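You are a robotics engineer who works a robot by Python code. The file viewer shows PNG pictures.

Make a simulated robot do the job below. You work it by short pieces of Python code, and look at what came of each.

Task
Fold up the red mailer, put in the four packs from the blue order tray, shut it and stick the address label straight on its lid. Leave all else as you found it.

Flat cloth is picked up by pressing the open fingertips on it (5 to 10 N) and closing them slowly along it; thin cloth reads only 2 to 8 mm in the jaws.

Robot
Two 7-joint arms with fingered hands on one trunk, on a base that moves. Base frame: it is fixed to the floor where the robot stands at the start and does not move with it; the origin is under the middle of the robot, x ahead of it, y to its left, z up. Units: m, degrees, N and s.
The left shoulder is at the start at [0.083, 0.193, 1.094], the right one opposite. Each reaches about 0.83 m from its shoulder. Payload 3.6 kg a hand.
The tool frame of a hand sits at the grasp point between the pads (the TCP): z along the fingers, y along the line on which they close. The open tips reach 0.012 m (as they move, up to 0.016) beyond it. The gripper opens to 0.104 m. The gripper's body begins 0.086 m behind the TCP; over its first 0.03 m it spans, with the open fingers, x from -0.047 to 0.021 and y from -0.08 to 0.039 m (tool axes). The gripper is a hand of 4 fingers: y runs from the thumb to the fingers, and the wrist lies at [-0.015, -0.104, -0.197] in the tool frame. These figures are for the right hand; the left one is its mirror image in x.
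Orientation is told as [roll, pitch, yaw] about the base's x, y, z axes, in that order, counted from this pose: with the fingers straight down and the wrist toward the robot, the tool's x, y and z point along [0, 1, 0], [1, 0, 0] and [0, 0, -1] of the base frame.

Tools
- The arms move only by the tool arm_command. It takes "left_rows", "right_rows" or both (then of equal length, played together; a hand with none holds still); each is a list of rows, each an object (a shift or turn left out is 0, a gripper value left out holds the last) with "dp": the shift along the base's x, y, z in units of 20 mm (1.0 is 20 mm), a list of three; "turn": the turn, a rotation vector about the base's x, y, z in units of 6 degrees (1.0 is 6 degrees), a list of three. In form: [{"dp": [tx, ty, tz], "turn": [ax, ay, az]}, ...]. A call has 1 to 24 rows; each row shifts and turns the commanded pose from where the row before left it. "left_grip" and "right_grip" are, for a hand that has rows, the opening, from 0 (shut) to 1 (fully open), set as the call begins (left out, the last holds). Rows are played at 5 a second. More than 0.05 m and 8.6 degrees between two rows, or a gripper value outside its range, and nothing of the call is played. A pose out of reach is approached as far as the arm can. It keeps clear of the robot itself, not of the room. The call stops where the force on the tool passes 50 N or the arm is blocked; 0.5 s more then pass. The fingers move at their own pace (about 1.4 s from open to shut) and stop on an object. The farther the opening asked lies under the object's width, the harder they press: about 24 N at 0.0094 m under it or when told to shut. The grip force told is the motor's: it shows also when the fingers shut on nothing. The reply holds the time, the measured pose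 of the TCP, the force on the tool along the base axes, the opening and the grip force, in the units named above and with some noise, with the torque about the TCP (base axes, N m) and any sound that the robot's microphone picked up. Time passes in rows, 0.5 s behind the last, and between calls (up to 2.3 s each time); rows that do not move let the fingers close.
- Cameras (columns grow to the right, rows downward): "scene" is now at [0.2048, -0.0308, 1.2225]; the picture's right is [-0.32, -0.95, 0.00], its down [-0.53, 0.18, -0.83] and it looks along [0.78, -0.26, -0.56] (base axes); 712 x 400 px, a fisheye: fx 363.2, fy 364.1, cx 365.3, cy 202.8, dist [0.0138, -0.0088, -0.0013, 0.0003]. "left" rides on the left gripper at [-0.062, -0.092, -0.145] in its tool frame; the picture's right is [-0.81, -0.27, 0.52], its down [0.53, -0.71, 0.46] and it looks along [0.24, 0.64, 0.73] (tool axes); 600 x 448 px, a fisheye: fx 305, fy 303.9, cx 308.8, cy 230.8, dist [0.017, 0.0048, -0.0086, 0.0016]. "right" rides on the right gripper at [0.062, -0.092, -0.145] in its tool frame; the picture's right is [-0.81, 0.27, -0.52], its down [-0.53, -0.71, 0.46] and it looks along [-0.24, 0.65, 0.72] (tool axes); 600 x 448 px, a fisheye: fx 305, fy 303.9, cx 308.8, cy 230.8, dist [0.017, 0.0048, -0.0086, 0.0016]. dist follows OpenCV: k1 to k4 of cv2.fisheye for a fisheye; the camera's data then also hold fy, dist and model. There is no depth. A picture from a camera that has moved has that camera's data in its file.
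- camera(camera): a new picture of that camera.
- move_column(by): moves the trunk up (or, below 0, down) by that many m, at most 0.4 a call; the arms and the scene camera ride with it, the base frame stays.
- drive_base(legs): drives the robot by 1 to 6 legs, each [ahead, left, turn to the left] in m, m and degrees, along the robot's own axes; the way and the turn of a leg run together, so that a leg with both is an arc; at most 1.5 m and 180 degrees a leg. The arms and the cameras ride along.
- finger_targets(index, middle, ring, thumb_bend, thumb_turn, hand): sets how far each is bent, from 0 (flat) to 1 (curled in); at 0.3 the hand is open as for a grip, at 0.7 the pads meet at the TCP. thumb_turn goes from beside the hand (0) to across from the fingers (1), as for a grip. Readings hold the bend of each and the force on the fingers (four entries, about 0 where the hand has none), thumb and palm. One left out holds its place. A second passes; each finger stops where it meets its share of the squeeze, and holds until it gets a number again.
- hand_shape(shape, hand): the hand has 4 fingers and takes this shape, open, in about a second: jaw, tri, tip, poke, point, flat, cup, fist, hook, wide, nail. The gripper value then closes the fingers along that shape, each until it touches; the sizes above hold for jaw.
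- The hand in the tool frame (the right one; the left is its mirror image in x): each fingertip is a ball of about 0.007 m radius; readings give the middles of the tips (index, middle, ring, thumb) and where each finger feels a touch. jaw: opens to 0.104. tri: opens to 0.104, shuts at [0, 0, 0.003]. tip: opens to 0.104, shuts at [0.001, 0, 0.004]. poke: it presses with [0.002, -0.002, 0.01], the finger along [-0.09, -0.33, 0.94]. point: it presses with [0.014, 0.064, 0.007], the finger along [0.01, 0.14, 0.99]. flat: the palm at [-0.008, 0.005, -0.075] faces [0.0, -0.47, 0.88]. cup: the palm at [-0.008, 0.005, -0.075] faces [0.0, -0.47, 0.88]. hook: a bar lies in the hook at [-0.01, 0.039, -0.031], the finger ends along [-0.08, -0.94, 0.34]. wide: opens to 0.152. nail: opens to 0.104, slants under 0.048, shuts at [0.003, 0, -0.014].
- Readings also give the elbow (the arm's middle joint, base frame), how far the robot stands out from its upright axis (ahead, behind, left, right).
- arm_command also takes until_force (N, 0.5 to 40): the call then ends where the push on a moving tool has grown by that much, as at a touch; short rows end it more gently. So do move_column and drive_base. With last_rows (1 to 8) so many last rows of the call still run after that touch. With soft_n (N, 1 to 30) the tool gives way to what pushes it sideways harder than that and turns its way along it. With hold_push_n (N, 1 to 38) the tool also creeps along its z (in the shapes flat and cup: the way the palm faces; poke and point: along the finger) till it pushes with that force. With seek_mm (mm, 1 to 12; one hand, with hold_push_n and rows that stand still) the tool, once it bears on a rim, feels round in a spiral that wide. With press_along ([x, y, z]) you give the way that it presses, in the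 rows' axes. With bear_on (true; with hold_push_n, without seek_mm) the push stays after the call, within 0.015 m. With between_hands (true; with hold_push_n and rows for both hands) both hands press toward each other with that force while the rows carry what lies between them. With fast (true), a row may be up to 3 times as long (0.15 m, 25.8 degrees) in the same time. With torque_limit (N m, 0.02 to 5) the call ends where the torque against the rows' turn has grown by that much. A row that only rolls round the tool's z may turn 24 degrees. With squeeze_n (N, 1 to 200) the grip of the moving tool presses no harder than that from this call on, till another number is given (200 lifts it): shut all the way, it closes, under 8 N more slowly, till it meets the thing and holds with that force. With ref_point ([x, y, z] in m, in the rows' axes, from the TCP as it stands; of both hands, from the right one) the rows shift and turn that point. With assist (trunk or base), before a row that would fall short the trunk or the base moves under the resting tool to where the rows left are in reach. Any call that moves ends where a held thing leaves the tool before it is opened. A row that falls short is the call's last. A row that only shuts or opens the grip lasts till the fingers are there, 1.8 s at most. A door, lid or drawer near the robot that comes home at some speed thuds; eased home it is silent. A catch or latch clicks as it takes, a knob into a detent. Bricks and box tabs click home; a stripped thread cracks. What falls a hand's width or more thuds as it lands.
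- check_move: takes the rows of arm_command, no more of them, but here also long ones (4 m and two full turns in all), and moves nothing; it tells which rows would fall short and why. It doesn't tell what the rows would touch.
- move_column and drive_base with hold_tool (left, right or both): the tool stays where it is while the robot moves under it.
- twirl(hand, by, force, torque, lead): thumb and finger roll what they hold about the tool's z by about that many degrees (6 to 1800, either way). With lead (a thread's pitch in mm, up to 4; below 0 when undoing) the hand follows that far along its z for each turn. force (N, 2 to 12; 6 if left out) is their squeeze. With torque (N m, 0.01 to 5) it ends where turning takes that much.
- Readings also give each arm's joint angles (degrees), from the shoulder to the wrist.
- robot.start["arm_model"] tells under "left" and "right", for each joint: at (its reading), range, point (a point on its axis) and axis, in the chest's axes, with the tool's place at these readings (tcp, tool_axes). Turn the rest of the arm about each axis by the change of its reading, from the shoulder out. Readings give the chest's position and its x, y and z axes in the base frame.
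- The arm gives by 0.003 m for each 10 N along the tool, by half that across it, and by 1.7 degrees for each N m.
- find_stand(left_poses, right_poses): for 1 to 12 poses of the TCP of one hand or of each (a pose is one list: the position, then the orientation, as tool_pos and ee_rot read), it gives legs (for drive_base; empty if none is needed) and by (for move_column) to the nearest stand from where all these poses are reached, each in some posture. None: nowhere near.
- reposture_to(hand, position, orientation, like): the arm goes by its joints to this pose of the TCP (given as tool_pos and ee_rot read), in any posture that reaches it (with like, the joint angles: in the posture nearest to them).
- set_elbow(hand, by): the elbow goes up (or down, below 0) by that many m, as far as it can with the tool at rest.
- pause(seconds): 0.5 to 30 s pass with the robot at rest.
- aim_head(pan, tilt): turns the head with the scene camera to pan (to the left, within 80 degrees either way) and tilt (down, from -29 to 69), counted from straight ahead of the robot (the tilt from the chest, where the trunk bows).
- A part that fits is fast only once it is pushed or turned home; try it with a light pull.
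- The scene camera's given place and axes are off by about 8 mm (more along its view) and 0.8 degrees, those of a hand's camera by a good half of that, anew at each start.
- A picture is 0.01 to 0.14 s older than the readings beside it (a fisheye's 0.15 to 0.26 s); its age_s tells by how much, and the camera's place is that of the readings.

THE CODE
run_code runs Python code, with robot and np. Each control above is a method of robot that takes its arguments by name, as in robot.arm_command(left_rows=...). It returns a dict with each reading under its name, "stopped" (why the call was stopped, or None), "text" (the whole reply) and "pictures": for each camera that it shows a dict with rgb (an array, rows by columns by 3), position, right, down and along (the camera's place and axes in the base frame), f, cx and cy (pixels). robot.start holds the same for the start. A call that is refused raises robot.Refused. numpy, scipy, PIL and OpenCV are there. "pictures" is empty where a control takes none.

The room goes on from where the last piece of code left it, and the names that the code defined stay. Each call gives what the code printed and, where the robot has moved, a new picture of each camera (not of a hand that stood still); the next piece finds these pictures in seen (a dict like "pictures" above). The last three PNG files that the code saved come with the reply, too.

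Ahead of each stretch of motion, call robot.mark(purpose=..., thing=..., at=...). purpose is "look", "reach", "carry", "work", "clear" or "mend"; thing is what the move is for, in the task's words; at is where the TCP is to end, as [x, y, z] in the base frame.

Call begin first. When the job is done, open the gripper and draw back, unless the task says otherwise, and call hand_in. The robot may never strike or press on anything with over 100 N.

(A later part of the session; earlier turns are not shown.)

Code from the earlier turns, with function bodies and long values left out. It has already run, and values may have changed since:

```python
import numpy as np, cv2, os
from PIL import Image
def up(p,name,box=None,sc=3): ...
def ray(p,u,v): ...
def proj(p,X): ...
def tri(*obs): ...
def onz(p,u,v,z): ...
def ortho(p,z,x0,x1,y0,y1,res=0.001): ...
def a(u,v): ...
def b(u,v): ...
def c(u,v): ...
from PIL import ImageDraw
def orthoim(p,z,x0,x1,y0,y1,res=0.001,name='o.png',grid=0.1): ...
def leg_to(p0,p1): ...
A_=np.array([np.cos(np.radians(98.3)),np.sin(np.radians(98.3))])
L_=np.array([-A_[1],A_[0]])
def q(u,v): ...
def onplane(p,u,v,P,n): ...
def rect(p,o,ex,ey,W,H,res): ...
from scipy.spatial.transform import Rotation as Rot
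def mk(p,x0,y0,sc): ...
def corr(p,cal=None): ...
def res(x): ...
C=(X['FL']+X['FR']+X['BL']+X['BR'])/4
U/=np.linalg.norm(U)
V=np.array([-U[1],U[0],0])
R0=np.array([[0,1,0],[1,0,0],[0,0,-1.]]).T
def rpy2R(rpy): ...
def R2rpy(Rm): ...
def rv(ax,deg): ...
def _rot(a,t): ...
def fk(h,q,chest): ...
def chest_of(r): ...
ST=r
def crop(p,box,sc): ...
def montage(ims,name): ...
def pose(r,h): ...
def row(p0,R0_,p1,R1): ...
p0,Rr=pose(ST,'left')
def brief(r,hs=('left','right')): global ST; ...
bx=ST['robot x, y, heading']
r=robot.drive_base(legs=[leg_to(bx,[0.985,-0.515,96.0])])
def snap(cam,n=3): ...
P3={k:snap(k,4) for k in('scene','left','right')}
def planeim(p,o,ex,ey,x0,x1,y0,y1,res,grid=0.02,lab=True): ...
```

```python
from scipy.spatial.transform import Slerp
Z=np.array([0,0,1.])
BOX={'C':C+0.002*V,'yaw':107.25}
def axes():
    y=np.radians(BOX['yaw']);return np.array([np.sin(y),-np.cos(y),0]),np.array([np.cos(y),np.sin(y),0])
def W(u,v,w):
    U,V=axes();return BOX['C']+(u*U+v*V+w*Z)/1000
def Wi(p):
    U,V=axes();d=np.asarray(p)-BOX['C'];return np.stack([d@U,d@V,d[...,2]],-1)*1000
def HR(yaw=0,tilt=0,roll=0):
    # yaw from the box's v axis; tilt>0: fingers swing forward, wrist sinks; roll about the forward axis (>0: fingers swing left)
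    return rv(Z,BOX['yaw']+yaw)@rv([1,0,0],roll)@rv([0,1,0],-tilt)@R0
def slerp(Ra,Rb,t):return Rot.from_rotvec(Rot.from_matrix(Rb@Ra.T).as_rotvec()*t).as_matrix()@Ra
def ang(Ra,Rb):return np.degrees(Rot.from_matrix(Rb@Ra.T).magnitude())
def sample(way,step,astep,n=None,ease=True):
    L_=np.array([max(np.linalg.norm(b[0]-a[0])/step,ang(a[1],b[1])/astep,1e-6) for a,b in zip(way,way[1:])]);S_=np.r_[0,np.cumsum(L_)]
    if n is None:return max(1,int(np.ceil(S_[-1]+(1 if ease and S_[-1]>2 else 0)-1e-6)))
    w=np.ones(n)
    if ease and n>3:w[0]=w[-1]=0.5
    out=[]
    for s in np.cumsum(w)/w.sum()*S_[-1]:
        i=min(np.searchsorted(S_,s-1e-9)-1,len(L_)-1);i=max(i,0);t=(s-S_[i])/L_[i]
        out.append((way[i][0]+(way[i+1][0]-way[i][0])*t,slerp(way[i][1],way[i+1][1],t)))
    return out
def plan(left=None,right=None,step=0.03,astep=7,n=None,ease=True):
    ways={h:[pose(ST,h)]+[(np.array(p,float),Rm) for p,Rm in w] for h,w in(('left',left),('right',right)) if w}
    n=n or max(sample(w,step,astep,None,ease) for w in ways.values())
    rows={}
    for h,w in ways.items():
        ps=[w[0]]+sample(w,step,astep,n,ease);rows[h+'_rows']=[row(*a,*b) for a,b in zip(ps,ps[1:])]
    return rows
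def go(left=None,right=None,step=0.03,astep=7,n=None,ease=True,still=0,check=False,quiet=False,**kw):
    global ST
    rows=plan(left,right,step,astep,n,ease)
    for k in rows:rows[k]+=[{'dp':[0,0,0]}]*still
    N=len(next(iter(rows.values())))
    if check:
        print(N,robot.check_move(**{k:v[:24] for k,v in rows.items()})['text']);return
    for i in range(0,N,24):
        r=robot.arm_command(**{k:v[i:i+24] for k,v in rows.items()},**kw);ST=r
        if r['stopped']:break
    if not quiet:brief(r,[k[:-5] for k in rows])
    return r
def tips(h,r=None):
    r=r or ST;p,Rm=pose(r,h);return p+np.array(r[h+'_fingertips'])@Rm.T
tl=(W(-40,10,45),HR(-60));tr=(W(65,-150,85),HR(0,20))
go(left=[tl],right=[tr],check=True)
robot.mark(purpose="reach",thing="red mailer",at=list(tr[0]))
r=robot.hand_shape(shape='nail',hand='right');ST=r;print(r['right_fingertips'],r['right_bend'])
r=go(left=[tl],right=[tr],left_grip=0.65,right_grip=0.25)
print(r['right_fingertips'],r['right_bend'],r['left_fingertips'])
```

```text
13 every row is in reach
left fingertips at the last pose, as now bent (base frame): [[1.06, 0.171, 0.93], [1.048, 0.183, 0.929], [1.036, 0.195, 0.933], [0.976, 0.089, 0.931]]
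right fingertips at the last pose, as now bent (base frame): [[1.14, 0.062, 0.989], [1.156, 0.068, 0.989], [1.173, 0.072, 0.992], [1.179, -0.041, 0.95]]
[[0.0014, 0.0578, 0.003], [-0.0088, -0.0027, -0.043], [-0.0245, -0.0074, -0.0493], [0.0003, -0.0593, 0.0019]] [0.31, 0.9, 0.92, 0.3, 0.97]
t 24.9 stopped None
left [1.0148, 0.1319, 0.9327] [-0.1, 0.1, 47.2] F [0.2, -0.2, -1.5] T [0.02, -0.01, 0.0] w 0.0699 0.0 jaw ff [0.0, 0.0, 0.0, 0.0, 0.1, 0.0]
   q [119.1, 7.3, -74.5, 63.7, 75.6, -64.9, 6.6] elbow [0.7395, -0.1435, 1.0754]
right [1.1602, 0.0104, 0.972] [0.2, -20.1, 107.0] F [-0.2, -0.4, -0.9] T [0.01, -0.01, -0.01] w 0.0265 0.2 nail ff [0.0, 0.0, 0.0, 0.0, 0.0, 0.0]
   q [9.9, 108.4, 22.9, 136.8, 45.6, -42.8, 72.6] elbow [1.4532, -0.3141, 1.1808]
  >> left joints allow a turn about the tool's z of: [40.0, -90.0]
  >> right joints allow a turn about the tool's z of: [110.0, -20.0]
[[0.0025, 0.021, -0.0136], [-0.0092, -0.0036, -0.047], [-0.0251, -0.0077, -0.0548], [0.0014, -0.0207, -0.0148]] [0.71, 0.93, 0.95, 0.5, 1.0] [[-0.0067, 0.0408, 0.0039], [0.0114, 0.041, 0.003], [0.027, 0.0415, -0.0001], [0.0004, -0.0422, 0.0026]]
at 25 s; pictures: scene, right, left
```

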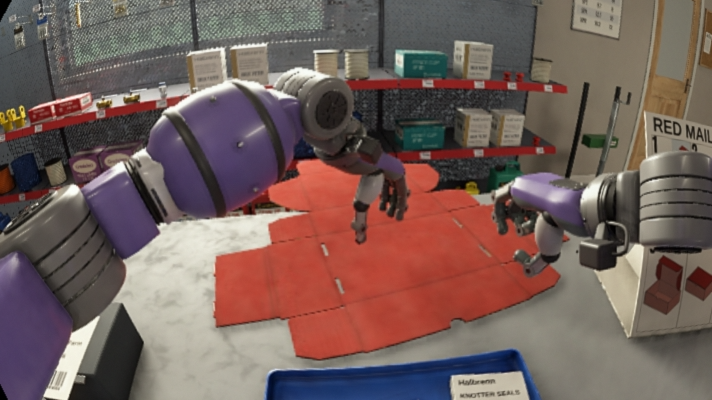

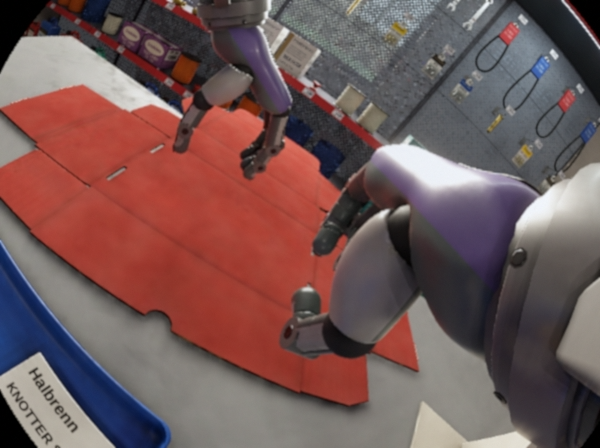

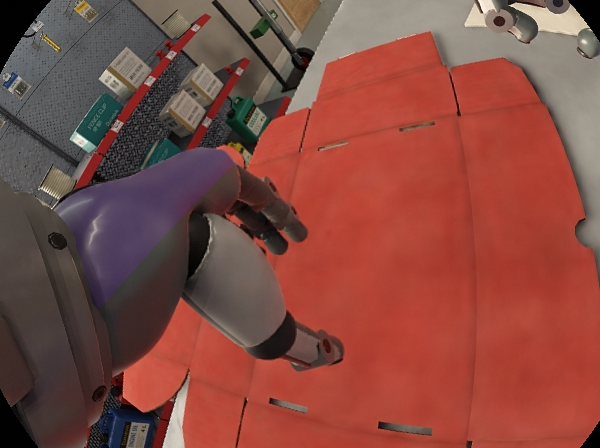

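```python
P4={k:snap(k,5) for k in('scene','left','right')}
def marks(p,box,sc,pts,col=(0,255,0),rad=None):
    im=crop(p,box,sc);d=ImageDraw.Draw(im);pc_=corr(p)
    for X_ in pts:
        uv=(proj(pc_,X_)+.5-box[:2])*sc
        rr=2 if rad is None else rad/np.linalg.norm(X_-pc_['position'])*p['f']*sc
        d.ellipse([uv[0]-rr,uv[1]-rr,uv[0]+rr,uv[1]+rr],outline=col)
    return im
T_=np.r_[tips('right'),tips('left')]
marks(P4['scene'],(480,165,600,290),10,T_,rad=.007).save('a.png')
montage([marks(P4['left'],(465,0,600,70),8,T_,rad=.007),marks(P4['right'],(270,220,360,370),6,T_,rad=.007)],'b.png')
montage([marks(P4['scene'],(340,170,420,250),8,T_,rad=.007),marks(P4['right'],(160,90,300,190),7,T_,rad=.007)],'c.png')
print(Wi(T_))
```

```text
[[  60.378  -134.6535  105.172 ]
 [  72.0435 -169.2706  128.0452]
 [  87.9421 -175.8517  133.9089]
 [  61.3095 -174.2292   91.9647]
 [  -1.3713   23.9983   41.9158]
 [ -10.2338   39.7832   42.7839]
 [ -17.5868   53.557    45.8558]
 [ -76.8313  -11.2839   43.3483]]
at 25 s; pictures: a.png, b.png, c.png
```

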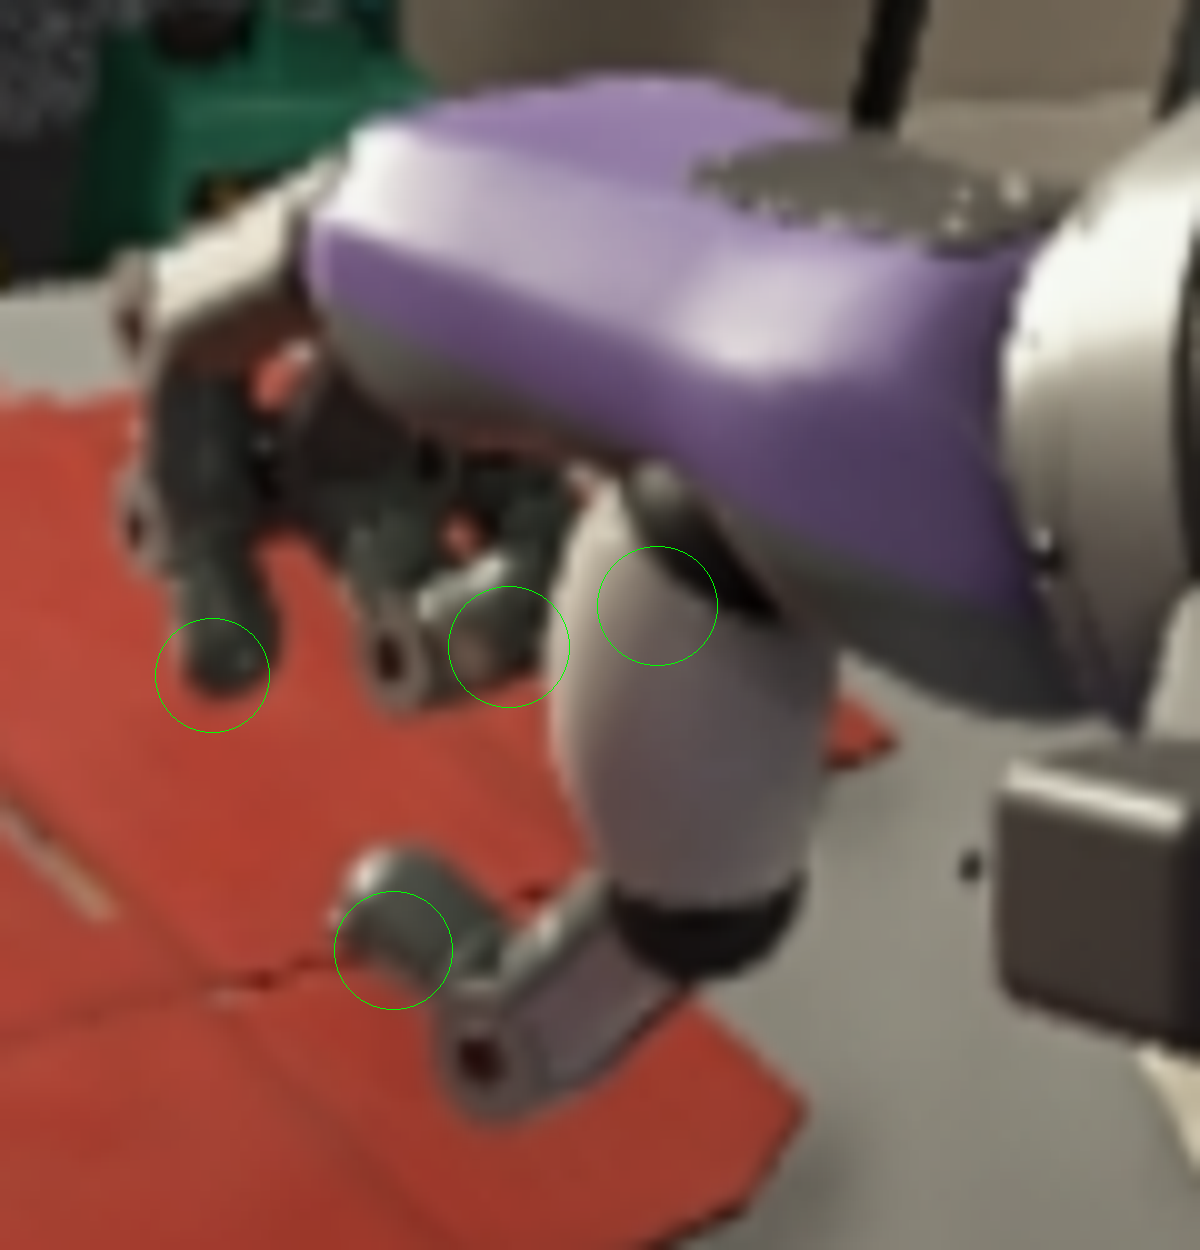

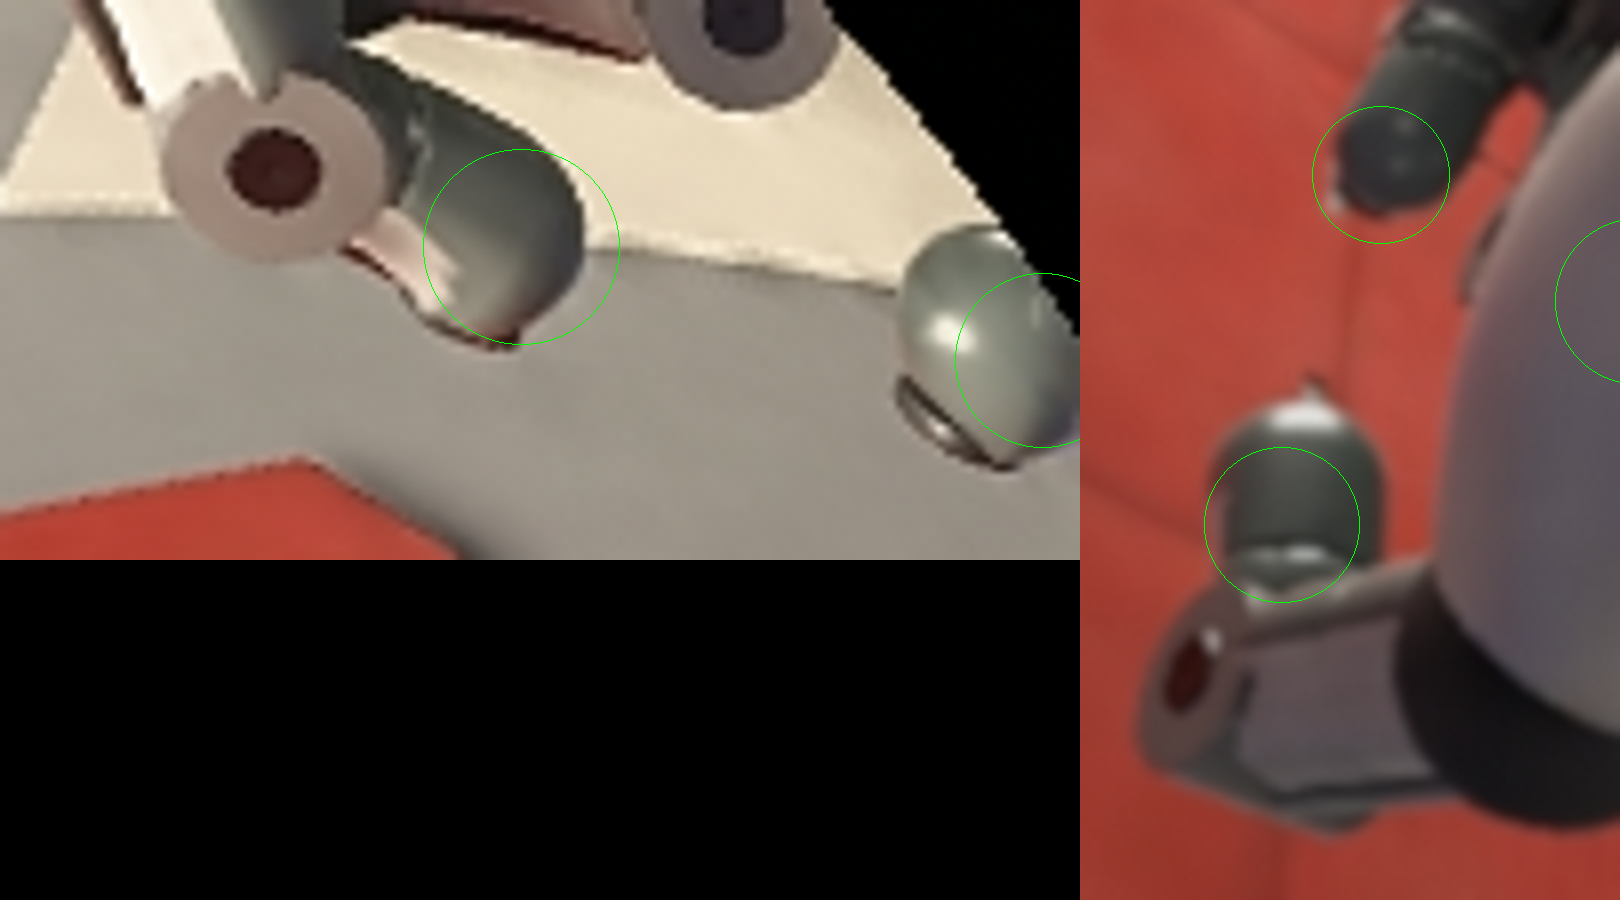

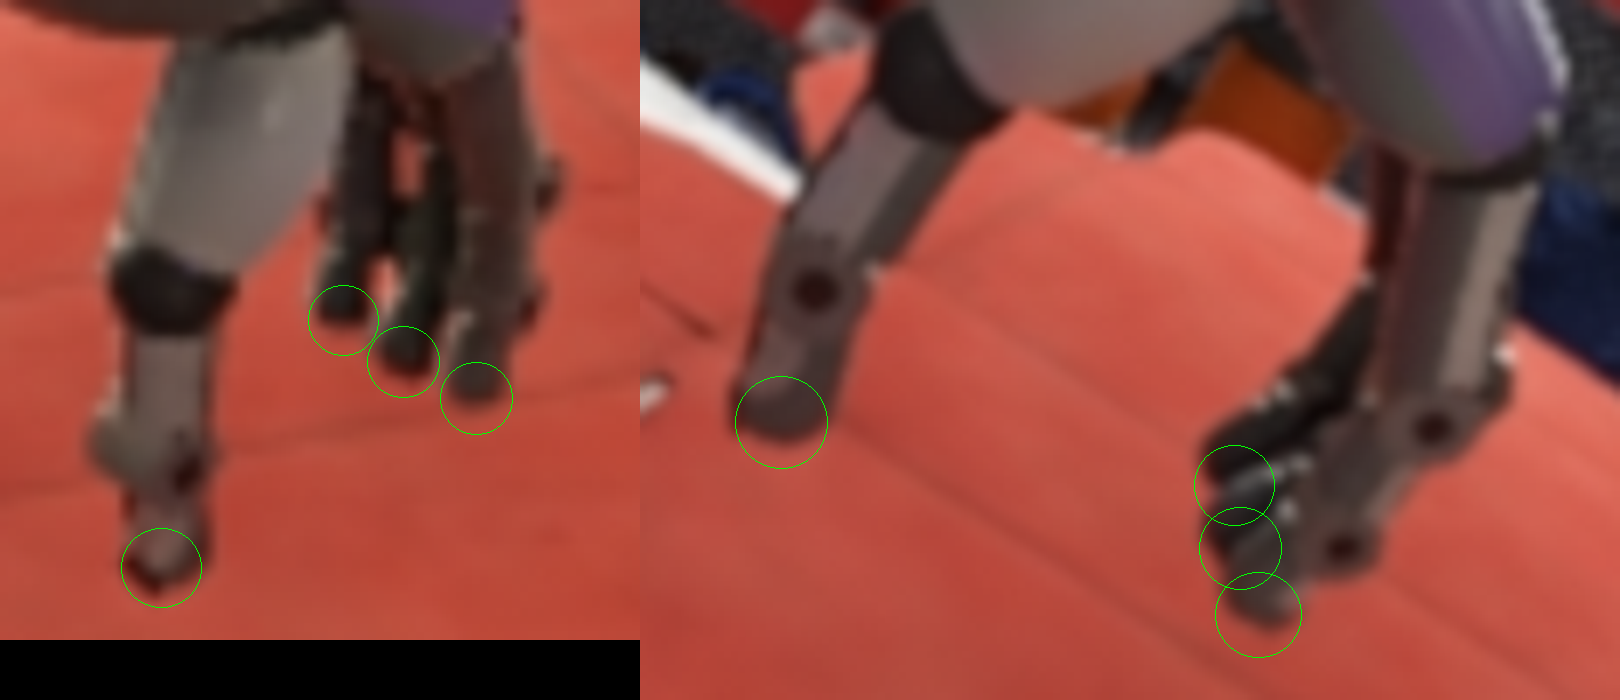

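```python
s4,l4,r4=[corr(P4[k]) for k in('scene','left','right')]
fa=mk(s4,480,165,10);fl=mk(l4,465,0,8);fr_=mk(r4,270,220,6);fr=lambda u,v:fr_(u-1080,v)
pR,RR=pose(ST,'right')
def tool(X_):return (X_-pR)@RR*1000
for n,o in dict(thIP=[fa(480,1058),fr(1187,675)],thtip=[fa(402,900),fl(990,325),fr(1297,487)],nailtip=[fa(335,915),fr(1312,380)],thMCP=[fa(705,905),fr(1560,690)],
   ixtip=[fa(228,645),fl(500,235),fr(1392,160)],ixDIP=[fa(133,520),fl(275,170)]).items():
    X_,e=tri(*o);print(n,tool(X_),e)
for nm,uv in dict(nail_a=(905,380),nail_b=(1015,465),ball=(990,325)).items():
    o,d=ray(*fl(*uv));print(nm,tool(o),d@RR)
```

```text
thIP [ 10.8745 -42.9198 -29.0544] [0.0008, 0.0008]
thtip [  0.1246 -16.4851 -16.2546] [0.002, 0.0006, 0.0016]
nailtip [  7.412  -13.011  -19.9056] [0.0036, 0.0036]
thMCP [ -2.0211 -45.3443 -58.3562] [0.0, 0.0]
ixtip [  1.445   22.7008 -14.8879] [0.0019, 0.0012, 0.0008]
ixDIP [  6.0055  40.4807 -18.5648] [0.0014, 0.0014]
nail_a [148.7975  93.0102 -76.7548] [-0.7678 -0.5387  0.3467]
nail_b [148.7975  93.0102 -76.7548] [-0.738  -0.5749  0.3533]
ball [148.7975  93.0102 -76.7548] [-0.7645 -0.5628  0.3142]
at 25 s; pictures: none, as the robot has not moved
```

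```python
def tcp_for(h,i,P_,Rm,tl=None):
    t=np.array(ST[h+'_fingertips'][i] if tl is None else tl);return np.asarray(P_)-Rm@t
Rs=HR(0,12)
robot.mark(purpose="work",thing="red mailer: hold its base down",at=list(W(-40,10,10)))
r=go(left=[(W(-40,10,22),HR(-60))],right=[(tcp_for('right',3,W(55,-178,22),Rs),Rs)],step=0.02,quiet=True)
r=go(left=[(W(-40,10,4),HR(-60))],step=0.003,ease=False,until_force=3)
print(Wi(tips('left')))
r=robot.arm_command(left_rows=[{'dp':[0,0,0]}]*4,hold_push_n=12,bear_on=True);brief(r,['left']);print(Wi(tips('left')))
robot.mark(purpose="reach",thing="red mailer: front wall",at=list(tcp_for('right',3,W(55,-178,5),Rs)))
r=go(right=[(tcp_for('right',3,W(55,-178,0),Rs),Rs)],step=0.002,ease=False,until_force=2)
print(Wi(tips('right')),r['right_fingertips'])
```

```text
t 28.3 stopped stopped in row 6 (left hand): the force on the tool changed by as much as was asked; the commanded pose now lies on the row's line, as far along as the tool got
left [1.0158, 0.1318, 0.8958] [0.0, 0.0, 47.3] F [-0.8, -1.6, 2.3] T [-0.04, 0.06, 0.03] w 0.0609 5.6 jaw ff [0.0, 0.0, 0.0, 0.1, 1.5, 0.1]
   q [115.1, 7.7, -75.4, 64.4, 72.8, -61.8, 6.7] elbow [0.7373, -0.1429, 1.0568]
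  >> left_touch: [-, -, -, [-0.0038, -0.0403, 0.0129]]
  >> left joints allow a turn about the tool's z of: [40.0, -90.0]
  >> stopped in row 6 (left hand): the force on the tool changed by as much as was asked; the commanded pose now lies on the row's line, as far along as the tool got
[[ -3.2022  22.2173   5.0753]
 [-11.8288  37.3287   4.8753]
 [-16.7384  53.204    9.0753]
 [-69.7589  -8.3152   5.9753]]
t 29.2 stopped stopped in row 3 (left hand): the held thing left the tool; the commanded pose is now the measured one
left [1.016, 0.1319, 0.8959] [0.0, 0.0, 47.3] F [0.3, 0.9, 0.5] T [0.01, -0.02, 0.0] w 0.0681 0.0 jaw ff [0.1, 0.5, 0.0, 0.0, 0.1, 0.1]
   q [115.1, 7.7, -75.3, 64.4, 72.6, -61.9, 6.8] elbow [0.7373, -0.1429, 1.0568]
  >> left_touch: [-, [0.0073, 0.0399, 0.0118], -, -]
  >> left joints allow a turn about the tool's z of: [40.0, -90.0]
  >> stopped in row 3 (left hand): the held thing left the tool; the commanded pose is now the measured one
[[ -1.0179  23.8517   5.1753]
 [ -9.2117  39.2134   4.1753]
 [-16.5177  53.2402   9.1753]
 [-76.8728 -12.1756   6.2753]]
t 32.3 stopped stopped in row 11 (right hand): the force on the tool changed by as much as was asked; the commanded pose now lies on the row's line, as far along as the tool got
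right [1.1545, 0.0063, 0.8785] [0.2, -12.2, 107.5] F [0.2, 0.6, 0.6] T [-0.03, 0.0, 0.0] w 0.0264 0.0 nail ff [0.1, 0.1, 0.0, 0.1, 1.1, 0.0]
   q [-10.3, 114.1, 26.5, 133.5, 33.2, -40.7, 83.2] elbow [1.435, -0.267, 1.1771]
  >> right_touch: [-, -, -, [-0.0001, -0.0441, -0.0108]]
  >> right joints allow a turn about the tool's z of: [110.0, -360.0]
  >> stopped in row 11 (right hand): the force on the tool changed by as much as was asked; the commanded pose now lies on the row's line, as far along as the tool got
[[  53.5759 -134.2946    9.4145]
 [  65.5279 -165.3367   36.8215]
 [  81.4796 -170.9112   43.5246]
 [  54.859  -175.3004    1.7714]] [[0.0025, 0.021, -0.0136], [-0.0092, -0.0036, -0.047], [-0.0251, -0.0077, -0.0548], [0.0014, -0.0207, -0.0148]]
at 32 s; pictures: scene, right, left
```

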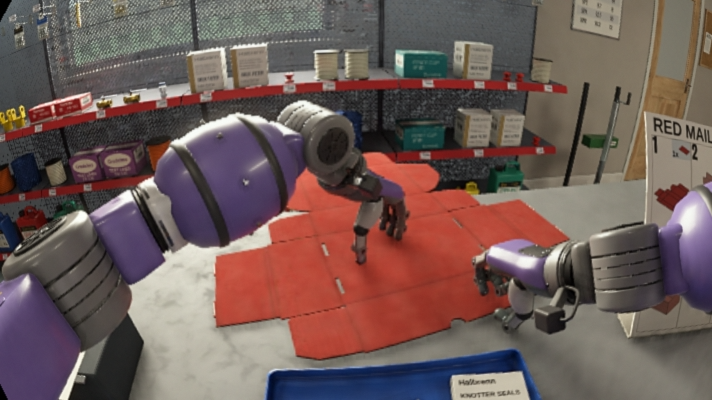

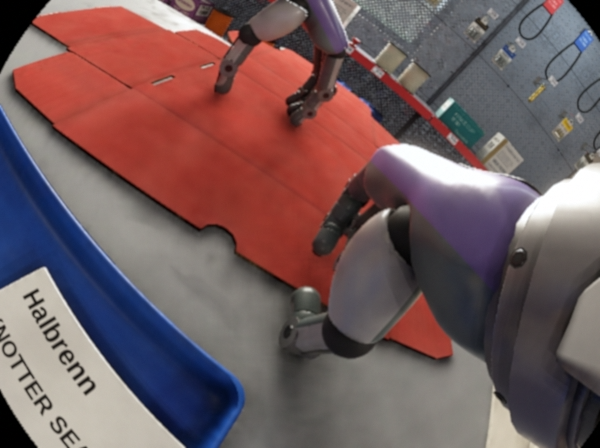

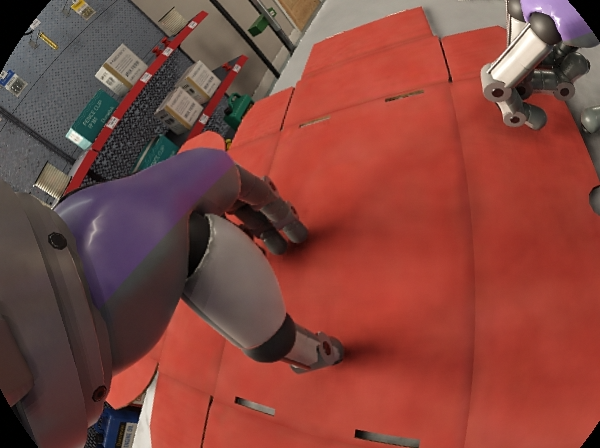

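```python
print(ST['left_bend'],ST['right_bend'])
b_=ST['left_bend']
robot.mark(purpose="work",thing="red mailer: hold its base down",at=list(W(-40,10,7)))
r=robot.finger_targets(index=b_[0],middle=b_[1],ring=b_[2],thumb_bend=b_[3],thumb_turn=b_[4],hand='left');brief(r,['left']);print(r['left_fingertips'])
r=robot.arm_command(left_rows=[{'dp':[0,0,0]}]*6,hold_push_n=10,bear_on=True);brief(r,['left']);print(Wi(tips('left')))
r=robot.finger_targets(index=0.93,hand='right');brief(r,['right']);print(r['right_fingertips'],r['right_bend'])
```

```text
[0.44, 0.44, 0.44, 0.45, 0.99] [0.71, 0.93, 0.95, 0.5, 1.0]
t 33.2 stopped None
left [1.0161, 0.132, 0.8957] [0.0, 0.0, 47.3] F [-0.4, -0.6, 0.2] T [0.0, 0.01, 0.0] w 0.067 0.1 fingers ff [0.1, 0.0, 0.0, 0.0, 0.0, 0.0]
   q [115.1, 7.7, -75.3, 64.4, 72.6, -61.8, 6.8] elbow [0.7368, -0.1413, 1.0558]
  >> right_touch: [-, -, -, [0.0, -0.0438, -0.0107]]
[[-0.0062, 0.0402, 0.0039], [0.0112, 0.0408, 0.0049], [0.027, 0.0415, -0.0001], [-0.0022, -0.0409, 0.0026]]
t 34.9 stopped None
left [1.0161, 0.1318, 0.8944] [0.1, -0.4, 47.2] F [-1.2, -0.9, 7.0] T [0.17, -0.22, 0.0] w 0.062 3.6 fingers ff [6.9, 0.0, 0.0, 0.1, 0.0, 0.0]
   q [114.7, 7.8, -75.2, 64.6, 72.2, -61.4, 6.8] elbow [0.7395, -0.1433, 1.0532]
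  >> left_touch: [[-0.01, 0.0442, 0.0116], -, -, -]
  >> right_touch: [-, -, -, [0.0, -0.044, -0.0109]]
  >> left joints allow a turn about the tool's z of: [40.0, -90.0]
[[  0.1825  23.3826   4.5494]
 [ -8.6349  39.0746   5.3822]
 [-16.3765  53.0747   8.0122]
 [-68.9793 -10.2391   5.9234]]
t 37.0 stopped None
right [1.1567, 0.0041, 0.8774] [0.2, -12.2, 107.4] F [0.1, 0.2, 1.2] T [-0.08, -0.02, 0.01] w 0.0164 0.5 fingers ff [0.0, 0.0, 0.0, 0.0, 1.3, 0.0]
   q [-10.5, 114.0, 26.5, 133.4, 33.1, -40.7, 83.3] elbow [1.435, -0.267, 1.1771]
  >> left_touch: [[-0.0093, 0.0459, 0.0128], [0.0094, 0.0402, 0.012], -, -]
  >> right_touch: [-, -, -, [-0.0005, -0.0431, -0.011]]
[[0.0049, -0.0141, -0.0444], [-0.0092, -0.0036, -0.047], [-0.0251, -0.0077, -0.0548], [0.002, -0.0201, -0.015]] [0.93, 0.93, 0.95, 0.5, 1.0]
at 37 s; pictures: scene, right, left
```

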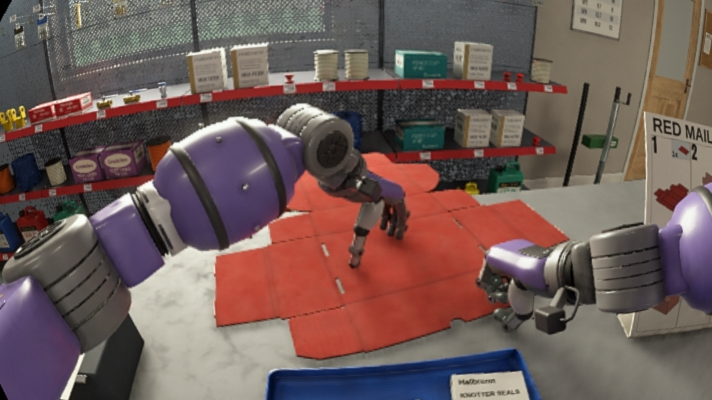

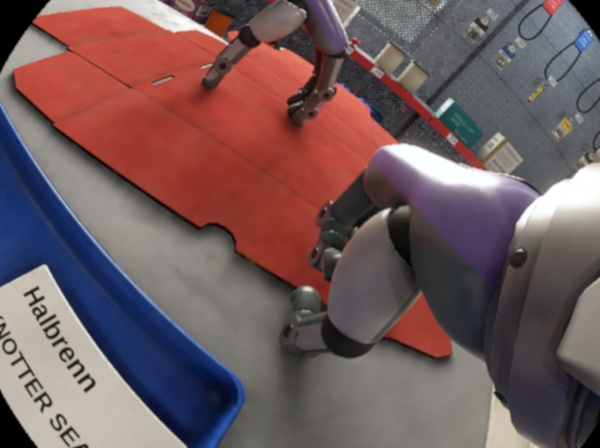

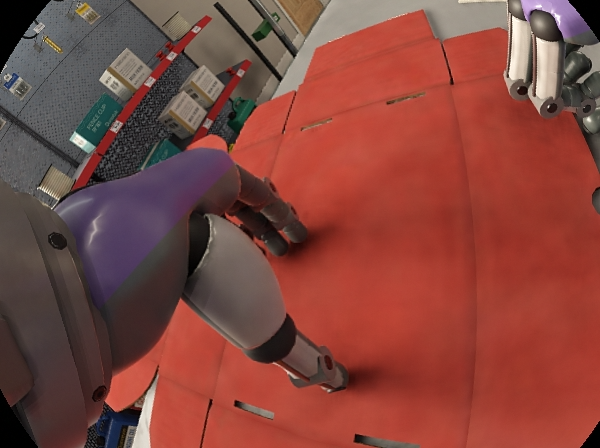

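```python
brief(ST,['left']);print(ST['left_fingertips'],ST['left_bend'])
Rs=HR(0,0)
r=go(right=[(tcp_for('right',3,W(55,-178,4),Rs),Rs)],astep=4,quiet=True)
r=go(right=[(tcp_for('right',3,W(55,-178,-4),Rs),Rs)],step=0.001,ease=False,until_force=1.5)
print(Wi(tips('right')),r['right_fingertips'],Wi(pose(r,'right')[0]))
r=robot.pause(seconds=0.5);brief(r)
```

```text
t 37.0 stopped None
left [1.0174, 0.1353, 0.8938] [0.3, -1.3, 47.4] F [0.3, -1.7, 8.8] T [0.29, -0.23, 0.0] w 0.083 4.5 fingers ff [3.0, 6.4, 0.1, 0.0, 0.0, 0.1]
   q [114.5, 7.9, -75.1, 65.0, 71.8, -60.7, 7.0] elbow [0.7349, -0.1424, 1.0518]
  >> left_touch: [[-0.0093, 0.0459, 0.0128], [0.0094, 0.0402, 0.012], -, -]
  >> right_touch: [-, -, -, [-0.0005, -0.0431, -0.011]]
[[-0.007, 0.041, 0.0033], [0.0109, 0.0397, 0.0039], [0.027, 0.0415, -0.0001], [0.0025, -0.0556, 0.0014]] [0.44, 0.44, 0.44, 0.36, 0.99]
t 40.1 stopped stopped in row 6 (right hand): the force on the tool changed by as much as was asked; the commanded pose now lies on the row's line, as far along as the tool got
right [1.1568, 0.0012, 0.8743] [-0.3, 0.1, 107.3] F [-0.6, 0.4, 0.1] T [0.02, 0.0, 0.01] w 0.0164 0.1 fingers ff [0.0, 0.0, 0.0, 0.0, 0.1, 0.0]
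   q [-6.1, 126.6, 22.3, 127.0, 57.2, -35.4, 73.5] elbow [1.3904, -0.2422, 1.2263]
  >> left_touch: [[-0.0102, 0.0465, 0.0102], -, -, -]
  >> right joints allow a turn about the tool's z of: [120.0, -20.0]
  >> stopped in row 6 (right hand): the force on the tool changed by as much as was asked; the commanded pose now lies on the row's line, as far along as the tool got
[[  51.6694 -171.5132   31.8736]
 [  65.7464 -160.9963   34.5291]
 [  81.6089 -165.0687   42.4194]
 [  54.7286 -177.5618    2.4997]] [[0.0049, -0.0141, -0.0444], [-0.0092, -0.0036, -0.047], [-0.0251, -0.0077, -0.0548], [0.002, -0.0201, -0.015]] [  56.7896 -157.4862  -12.5247]
t 40.6 stopped None
left [1.0162, 0.1341, 0.893] [0.1, -1.3, 47.5] F [0.3, -0.6, 10.2] T [0.3, -0.23, 0.07] w 0.0858 5.1 fingers ff [4.8, 5.4, 0.0, 0.0, 0.1, 0.0]
   q [114.4, 8.0, -75.0, 65.0, 71.9, -60.7, 7.0] elbow [0.7349, -0.1424, 1.0518]
right [1.1568, 0.0013, 0.8743] [-0.3, 0.1, 107.3] F [0.5, 0.6, 0.0] T [-0.02, -0.01, 0.04] w 0.0164 0.0 fingers ff [0.0, 0.0, 0.0, 0.0, 0.1, 0.0]
   q [-6.1, 126.6, 22.3, 127.0, 57.2, -35.4, 73.5] elbow [1.3966, -0.2407, 1.2247]
  >> left_touch: [[-0.0096, 0.0452, 0.0114], [0.0083, 0.0383, 0.0104], -, -]
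at 41 s; pictures: scene, right
```

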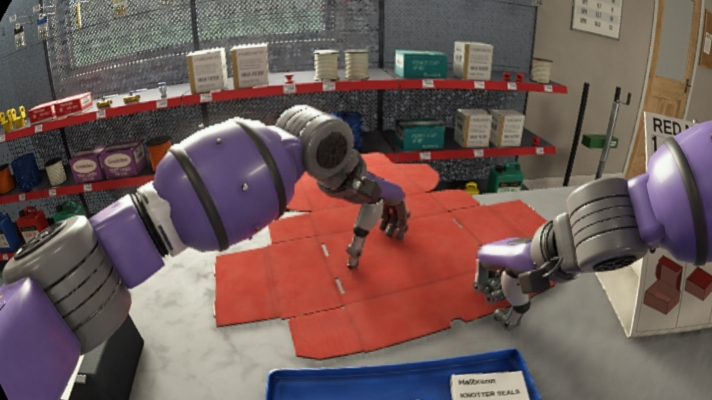

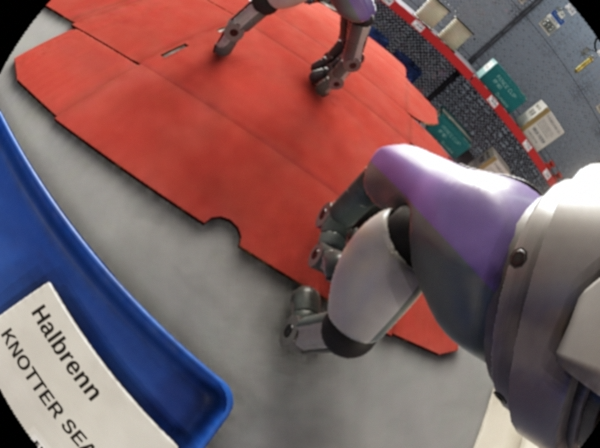

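```python
U,V=axes()
robot.mark(purpose="work",thing="red mailer: front wall",at=list(pose(ST,'right')[0]+0.022*V))
r=robot.arm_command(right_rows=[{'dp':[0,0,0]}]*4,hold_push_n=2);brief(r,['right']);print(Wi(tips('right'))[3],r['right_fingertips'][3])
r=robot.arm_command(right_rows=[{'dp':list(V*0.002/0.02)}]*10,hold_push_n=2,until_force=5);brief(r,['right']);print(Wi(tips('right'))[3],r['right_fingertips'][3])
p=snap('left');crop(p,(480,40,600,200),6).save('a.png')
```

```text
t 41.9 stopped None
right [1.1571, 0.0021, 0.8722] [-0.3, 0.2, 107.3] F [0.5, -0.6, 2.3] T [-0.03, 0.01, 0.02] w 0.0162 1.5 fingers ff [0.0, 0.0, 0.1, 0.0, 2.4, 0.1]
   q [-6.2, 126.6, 22.3, 126.9, 57.2, -35.3, 73.5] elbow [1.3966, -0.2407, 1.2247]
  >> left_touch: [-, [0.008, 0.0397, 0.0121], -, -]
  >> right_touch: [-, -, -, [0.0019, -0.0202, -0.0067]]
  >> right joints allow a turn about the tool's z of: [120.0, -20.0]
[  55.2819 -176.765     0.4347] [0.002, -0.0201, -0.015]
t 43.3 stopped stopped in row 5 (right hand): the force on the tool changed by as much as was asked; the commanded pose now lies on the row's line, as far along as the tool got
right [1.1554, 0.0054, 0.8731] [-0.3, 0.2, 107.3] F [0.2, -1.8, 2.7] T [-0.04, -0.03, 0.0] w 0.0167 2.1 fingers ff [0.0, 0.0, 0.0, 0.1, 4.2, 0.0]
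   q [-6.9, 127.7, 23.0, 125.7, 57.9, -34.8, 73.3] elbow [1.3899, -0.2359, 1.2256]
  >> left_touch: [[-0.0115, 0.0394, 0.0107], [0.0045, 0.0397, 0.0111], -, -]
  >> right_touch: [-, -, -, [0.0009, -0.018, -0.0078]]
  >> right joints allow a turn about the tool's z of: [120.0, -10.0]
  >> stopped in row 5 (right hand): the force on the tool changed by as much as was asked; the commanded pose now lies on the row's line, as far along as the tool got
[  54.3444 -173.8141    0.0356] [0.0023, -0.0208, -0.0137]
at 43 s; pictures: scene, right, left, a.png
```

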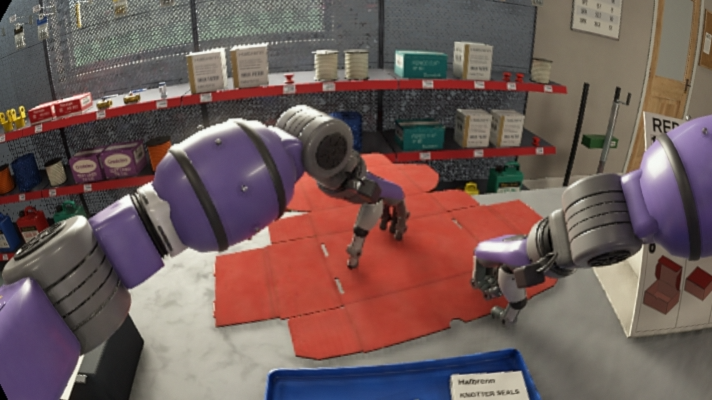

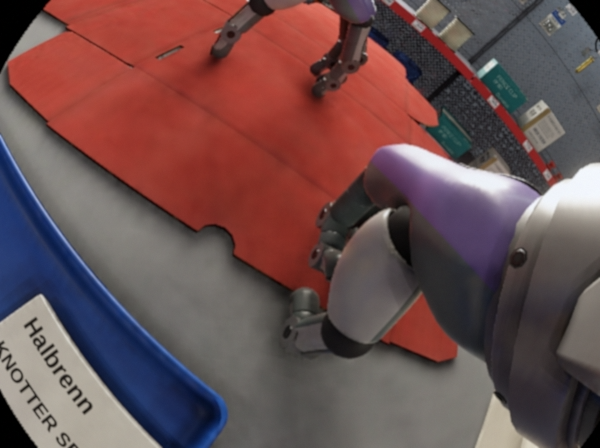

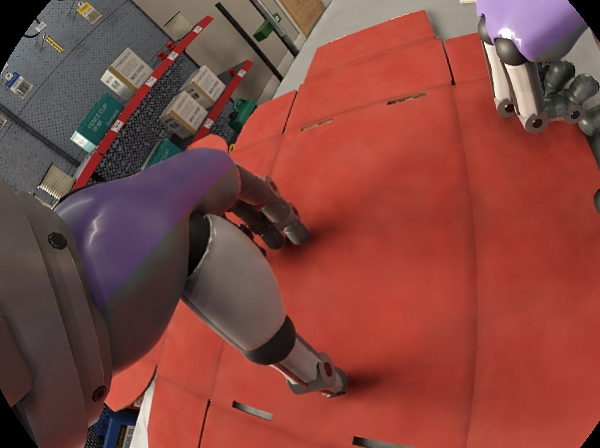

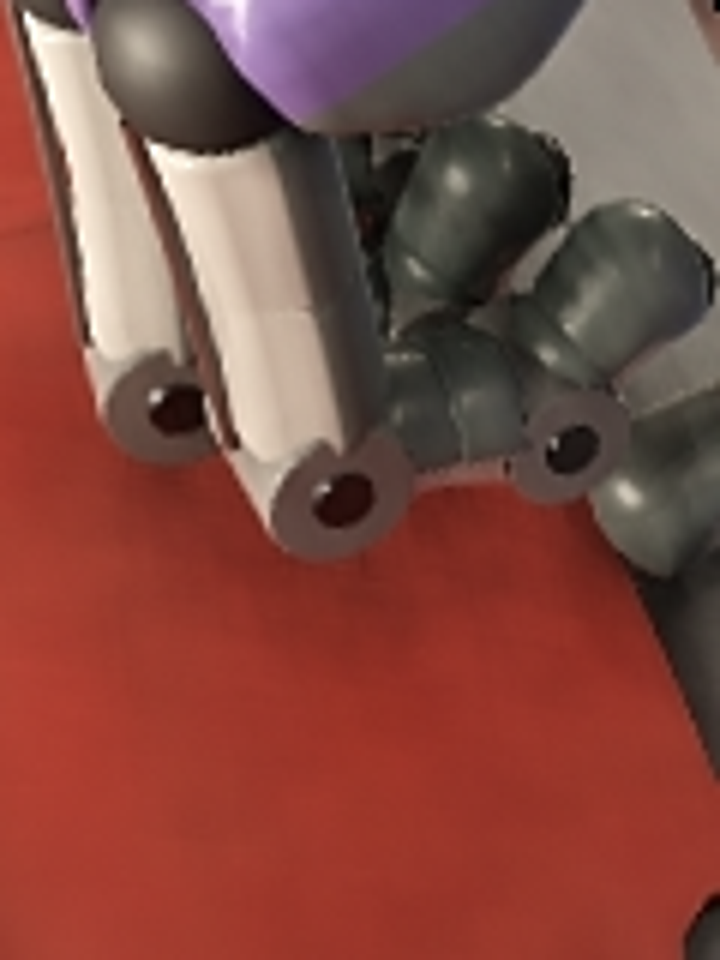

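```python
r=robot.arm_command(right_rows=[{'dp':list(V*0.0015/0.02)}]*9,hold_push_n=1,until_force=7);brief(r);print(Wi(tips('right'))[3],r['right_fingertips'][3])
p=snap('left');q_=snap('right');montage([crop(p,(520,60,600,200),7),crop(q_,(230,230,370,370),7)],'a.png')
```

```text
t 45.1 stopped stopped in row 7 (right hand): the force on the tool changed by as much as was asked; the commanded pose now lies on the row's line, as far along as the tool got
left [1.0175, 0.134, 0.8931] [0.2, -1.3, 47.5] F [-1.6, 0.3, 10.1] T [0.25, -0.31, 0.05] w 0.0847 4.7 fingers ff [9.7, 0.1, 0.0, 0.1, 0.0, 0.1]
   q [114.4, 8.0, -75.2, 65.1, 71.5, -60.6, 7.3] elbow [0.7367, -0.1456, 1.0531]
right [1.1543, 0.0121, 0.874] [-0.2, 0.1, 107.3] F [0.9, -3.8, 1.6] T [-0.01, 0.04, -0.01] w 0.0177 1.6 fingers ff [0.0, 0.1, 0.0, 0.0, 4.3, 0.0]
   q [-7.5, 128.5, 23.4, 124.7, 58.8, -34.2, 73.0] elbow [1.3872, -0.2355, 1.2286]
  >> left_touch: [[-0.0095, 0.044, 0.0117], -, -, -]
  >> right_touch: [-, -, -, [0.0001, -0.0158, -0.0084]]
  >> right joints allow a turn about the tool's z of: [120.0, -10.0]
  >> stopped in row 7 (right hand): the force on the tool changed by as much as was asked; the commanded pose now lies on the row's line, as far along as the tool got
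[  55.206  -168.7134    0.906 ] [0.0024, -0.0224, -0.0137]
at 45 s; pictures: scene, right, left, a.png
```

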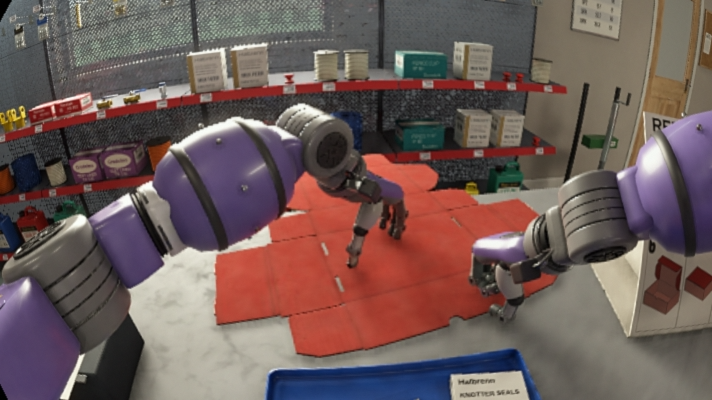

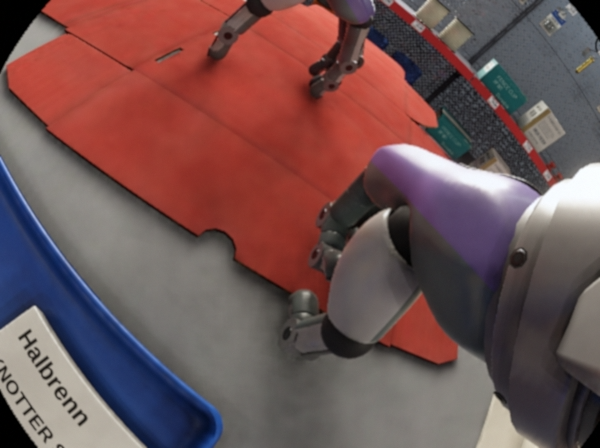

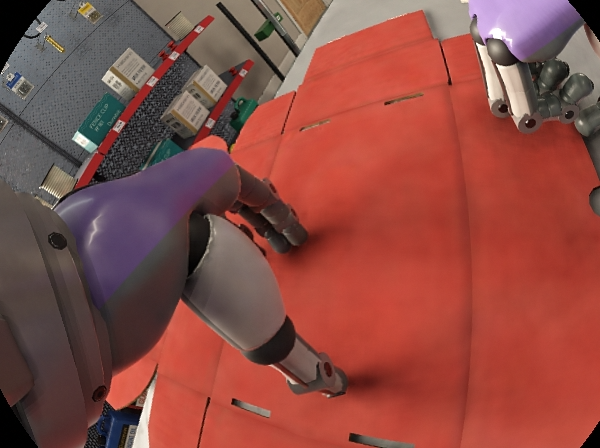

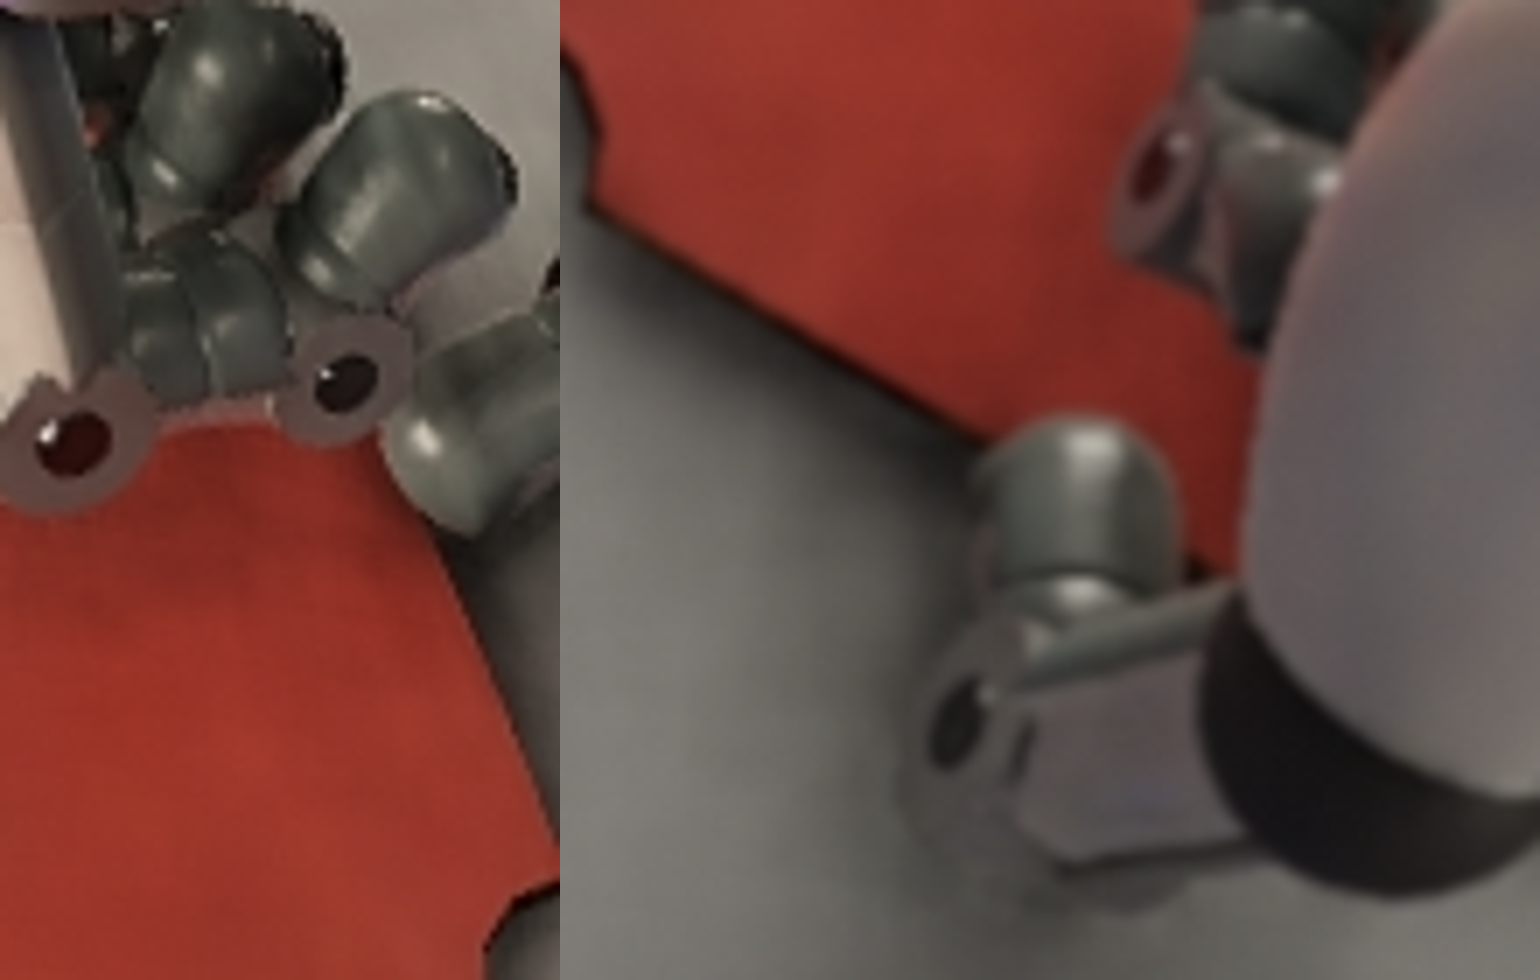

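```python
r=robot.arm_command(right_rows=[{'dp':list((V*0.0005+Z*0.0012)/0.02)}]*6,until_force=8);brief(r);print(Wi(tips('right'))[3],r['right_fingertips'][3])
p=snap('left');q_=snap('right');montage([crop(p,(520,60,600,200),7),crop(q_,(230,230,370,370),7)],'a.png')
```

```text
t 46.8 stopped None
left [1.0191, 0.1331, 0.8944] [0.1, -1.4, 47.2] F [1.8, 0.7, 9.6] T [0.43, -0.29, -0.04] w 0.0861 5.4 fingers ff [0.0, 10.3, 0.0, 0.0, 0.0, 0.0]
   q [114.3, 8.0, -75.1, 65.3, 71.6, -60.4, 7.0] elbow [0.7367, -0.1456, 1.0531]
right [1.1531, 0.0143, 0.8798] [-0.2, 0.1, 107.3] F [1.8, -3.1, -0.5] T [0.04, 0.01, 0.0] w 0.018 2.2 fingers ff [0.0, 0.0, 0.1, 0.0, 3.6, 0.0]
   q [-6.7, 129.2, 23.3, 124.1, 60.7, -33.8, 72.0] elbow [1.3837, -0.237, 1.2339]
  >> left_touch: [-, [0.0093, 0.0471, 0.0122], -, -]
  >> right_touch: [-, -, -, [-0.0024, -0.0156, -0.0057]]
  >> right joints allow a turn about the tool's z of: [120.0, -10.0]
[  55.7136 -166.0563    6.3091] [0.0014, -0.0222, -0.0133]
at 47 s; pictures: scene, right, a.png
```

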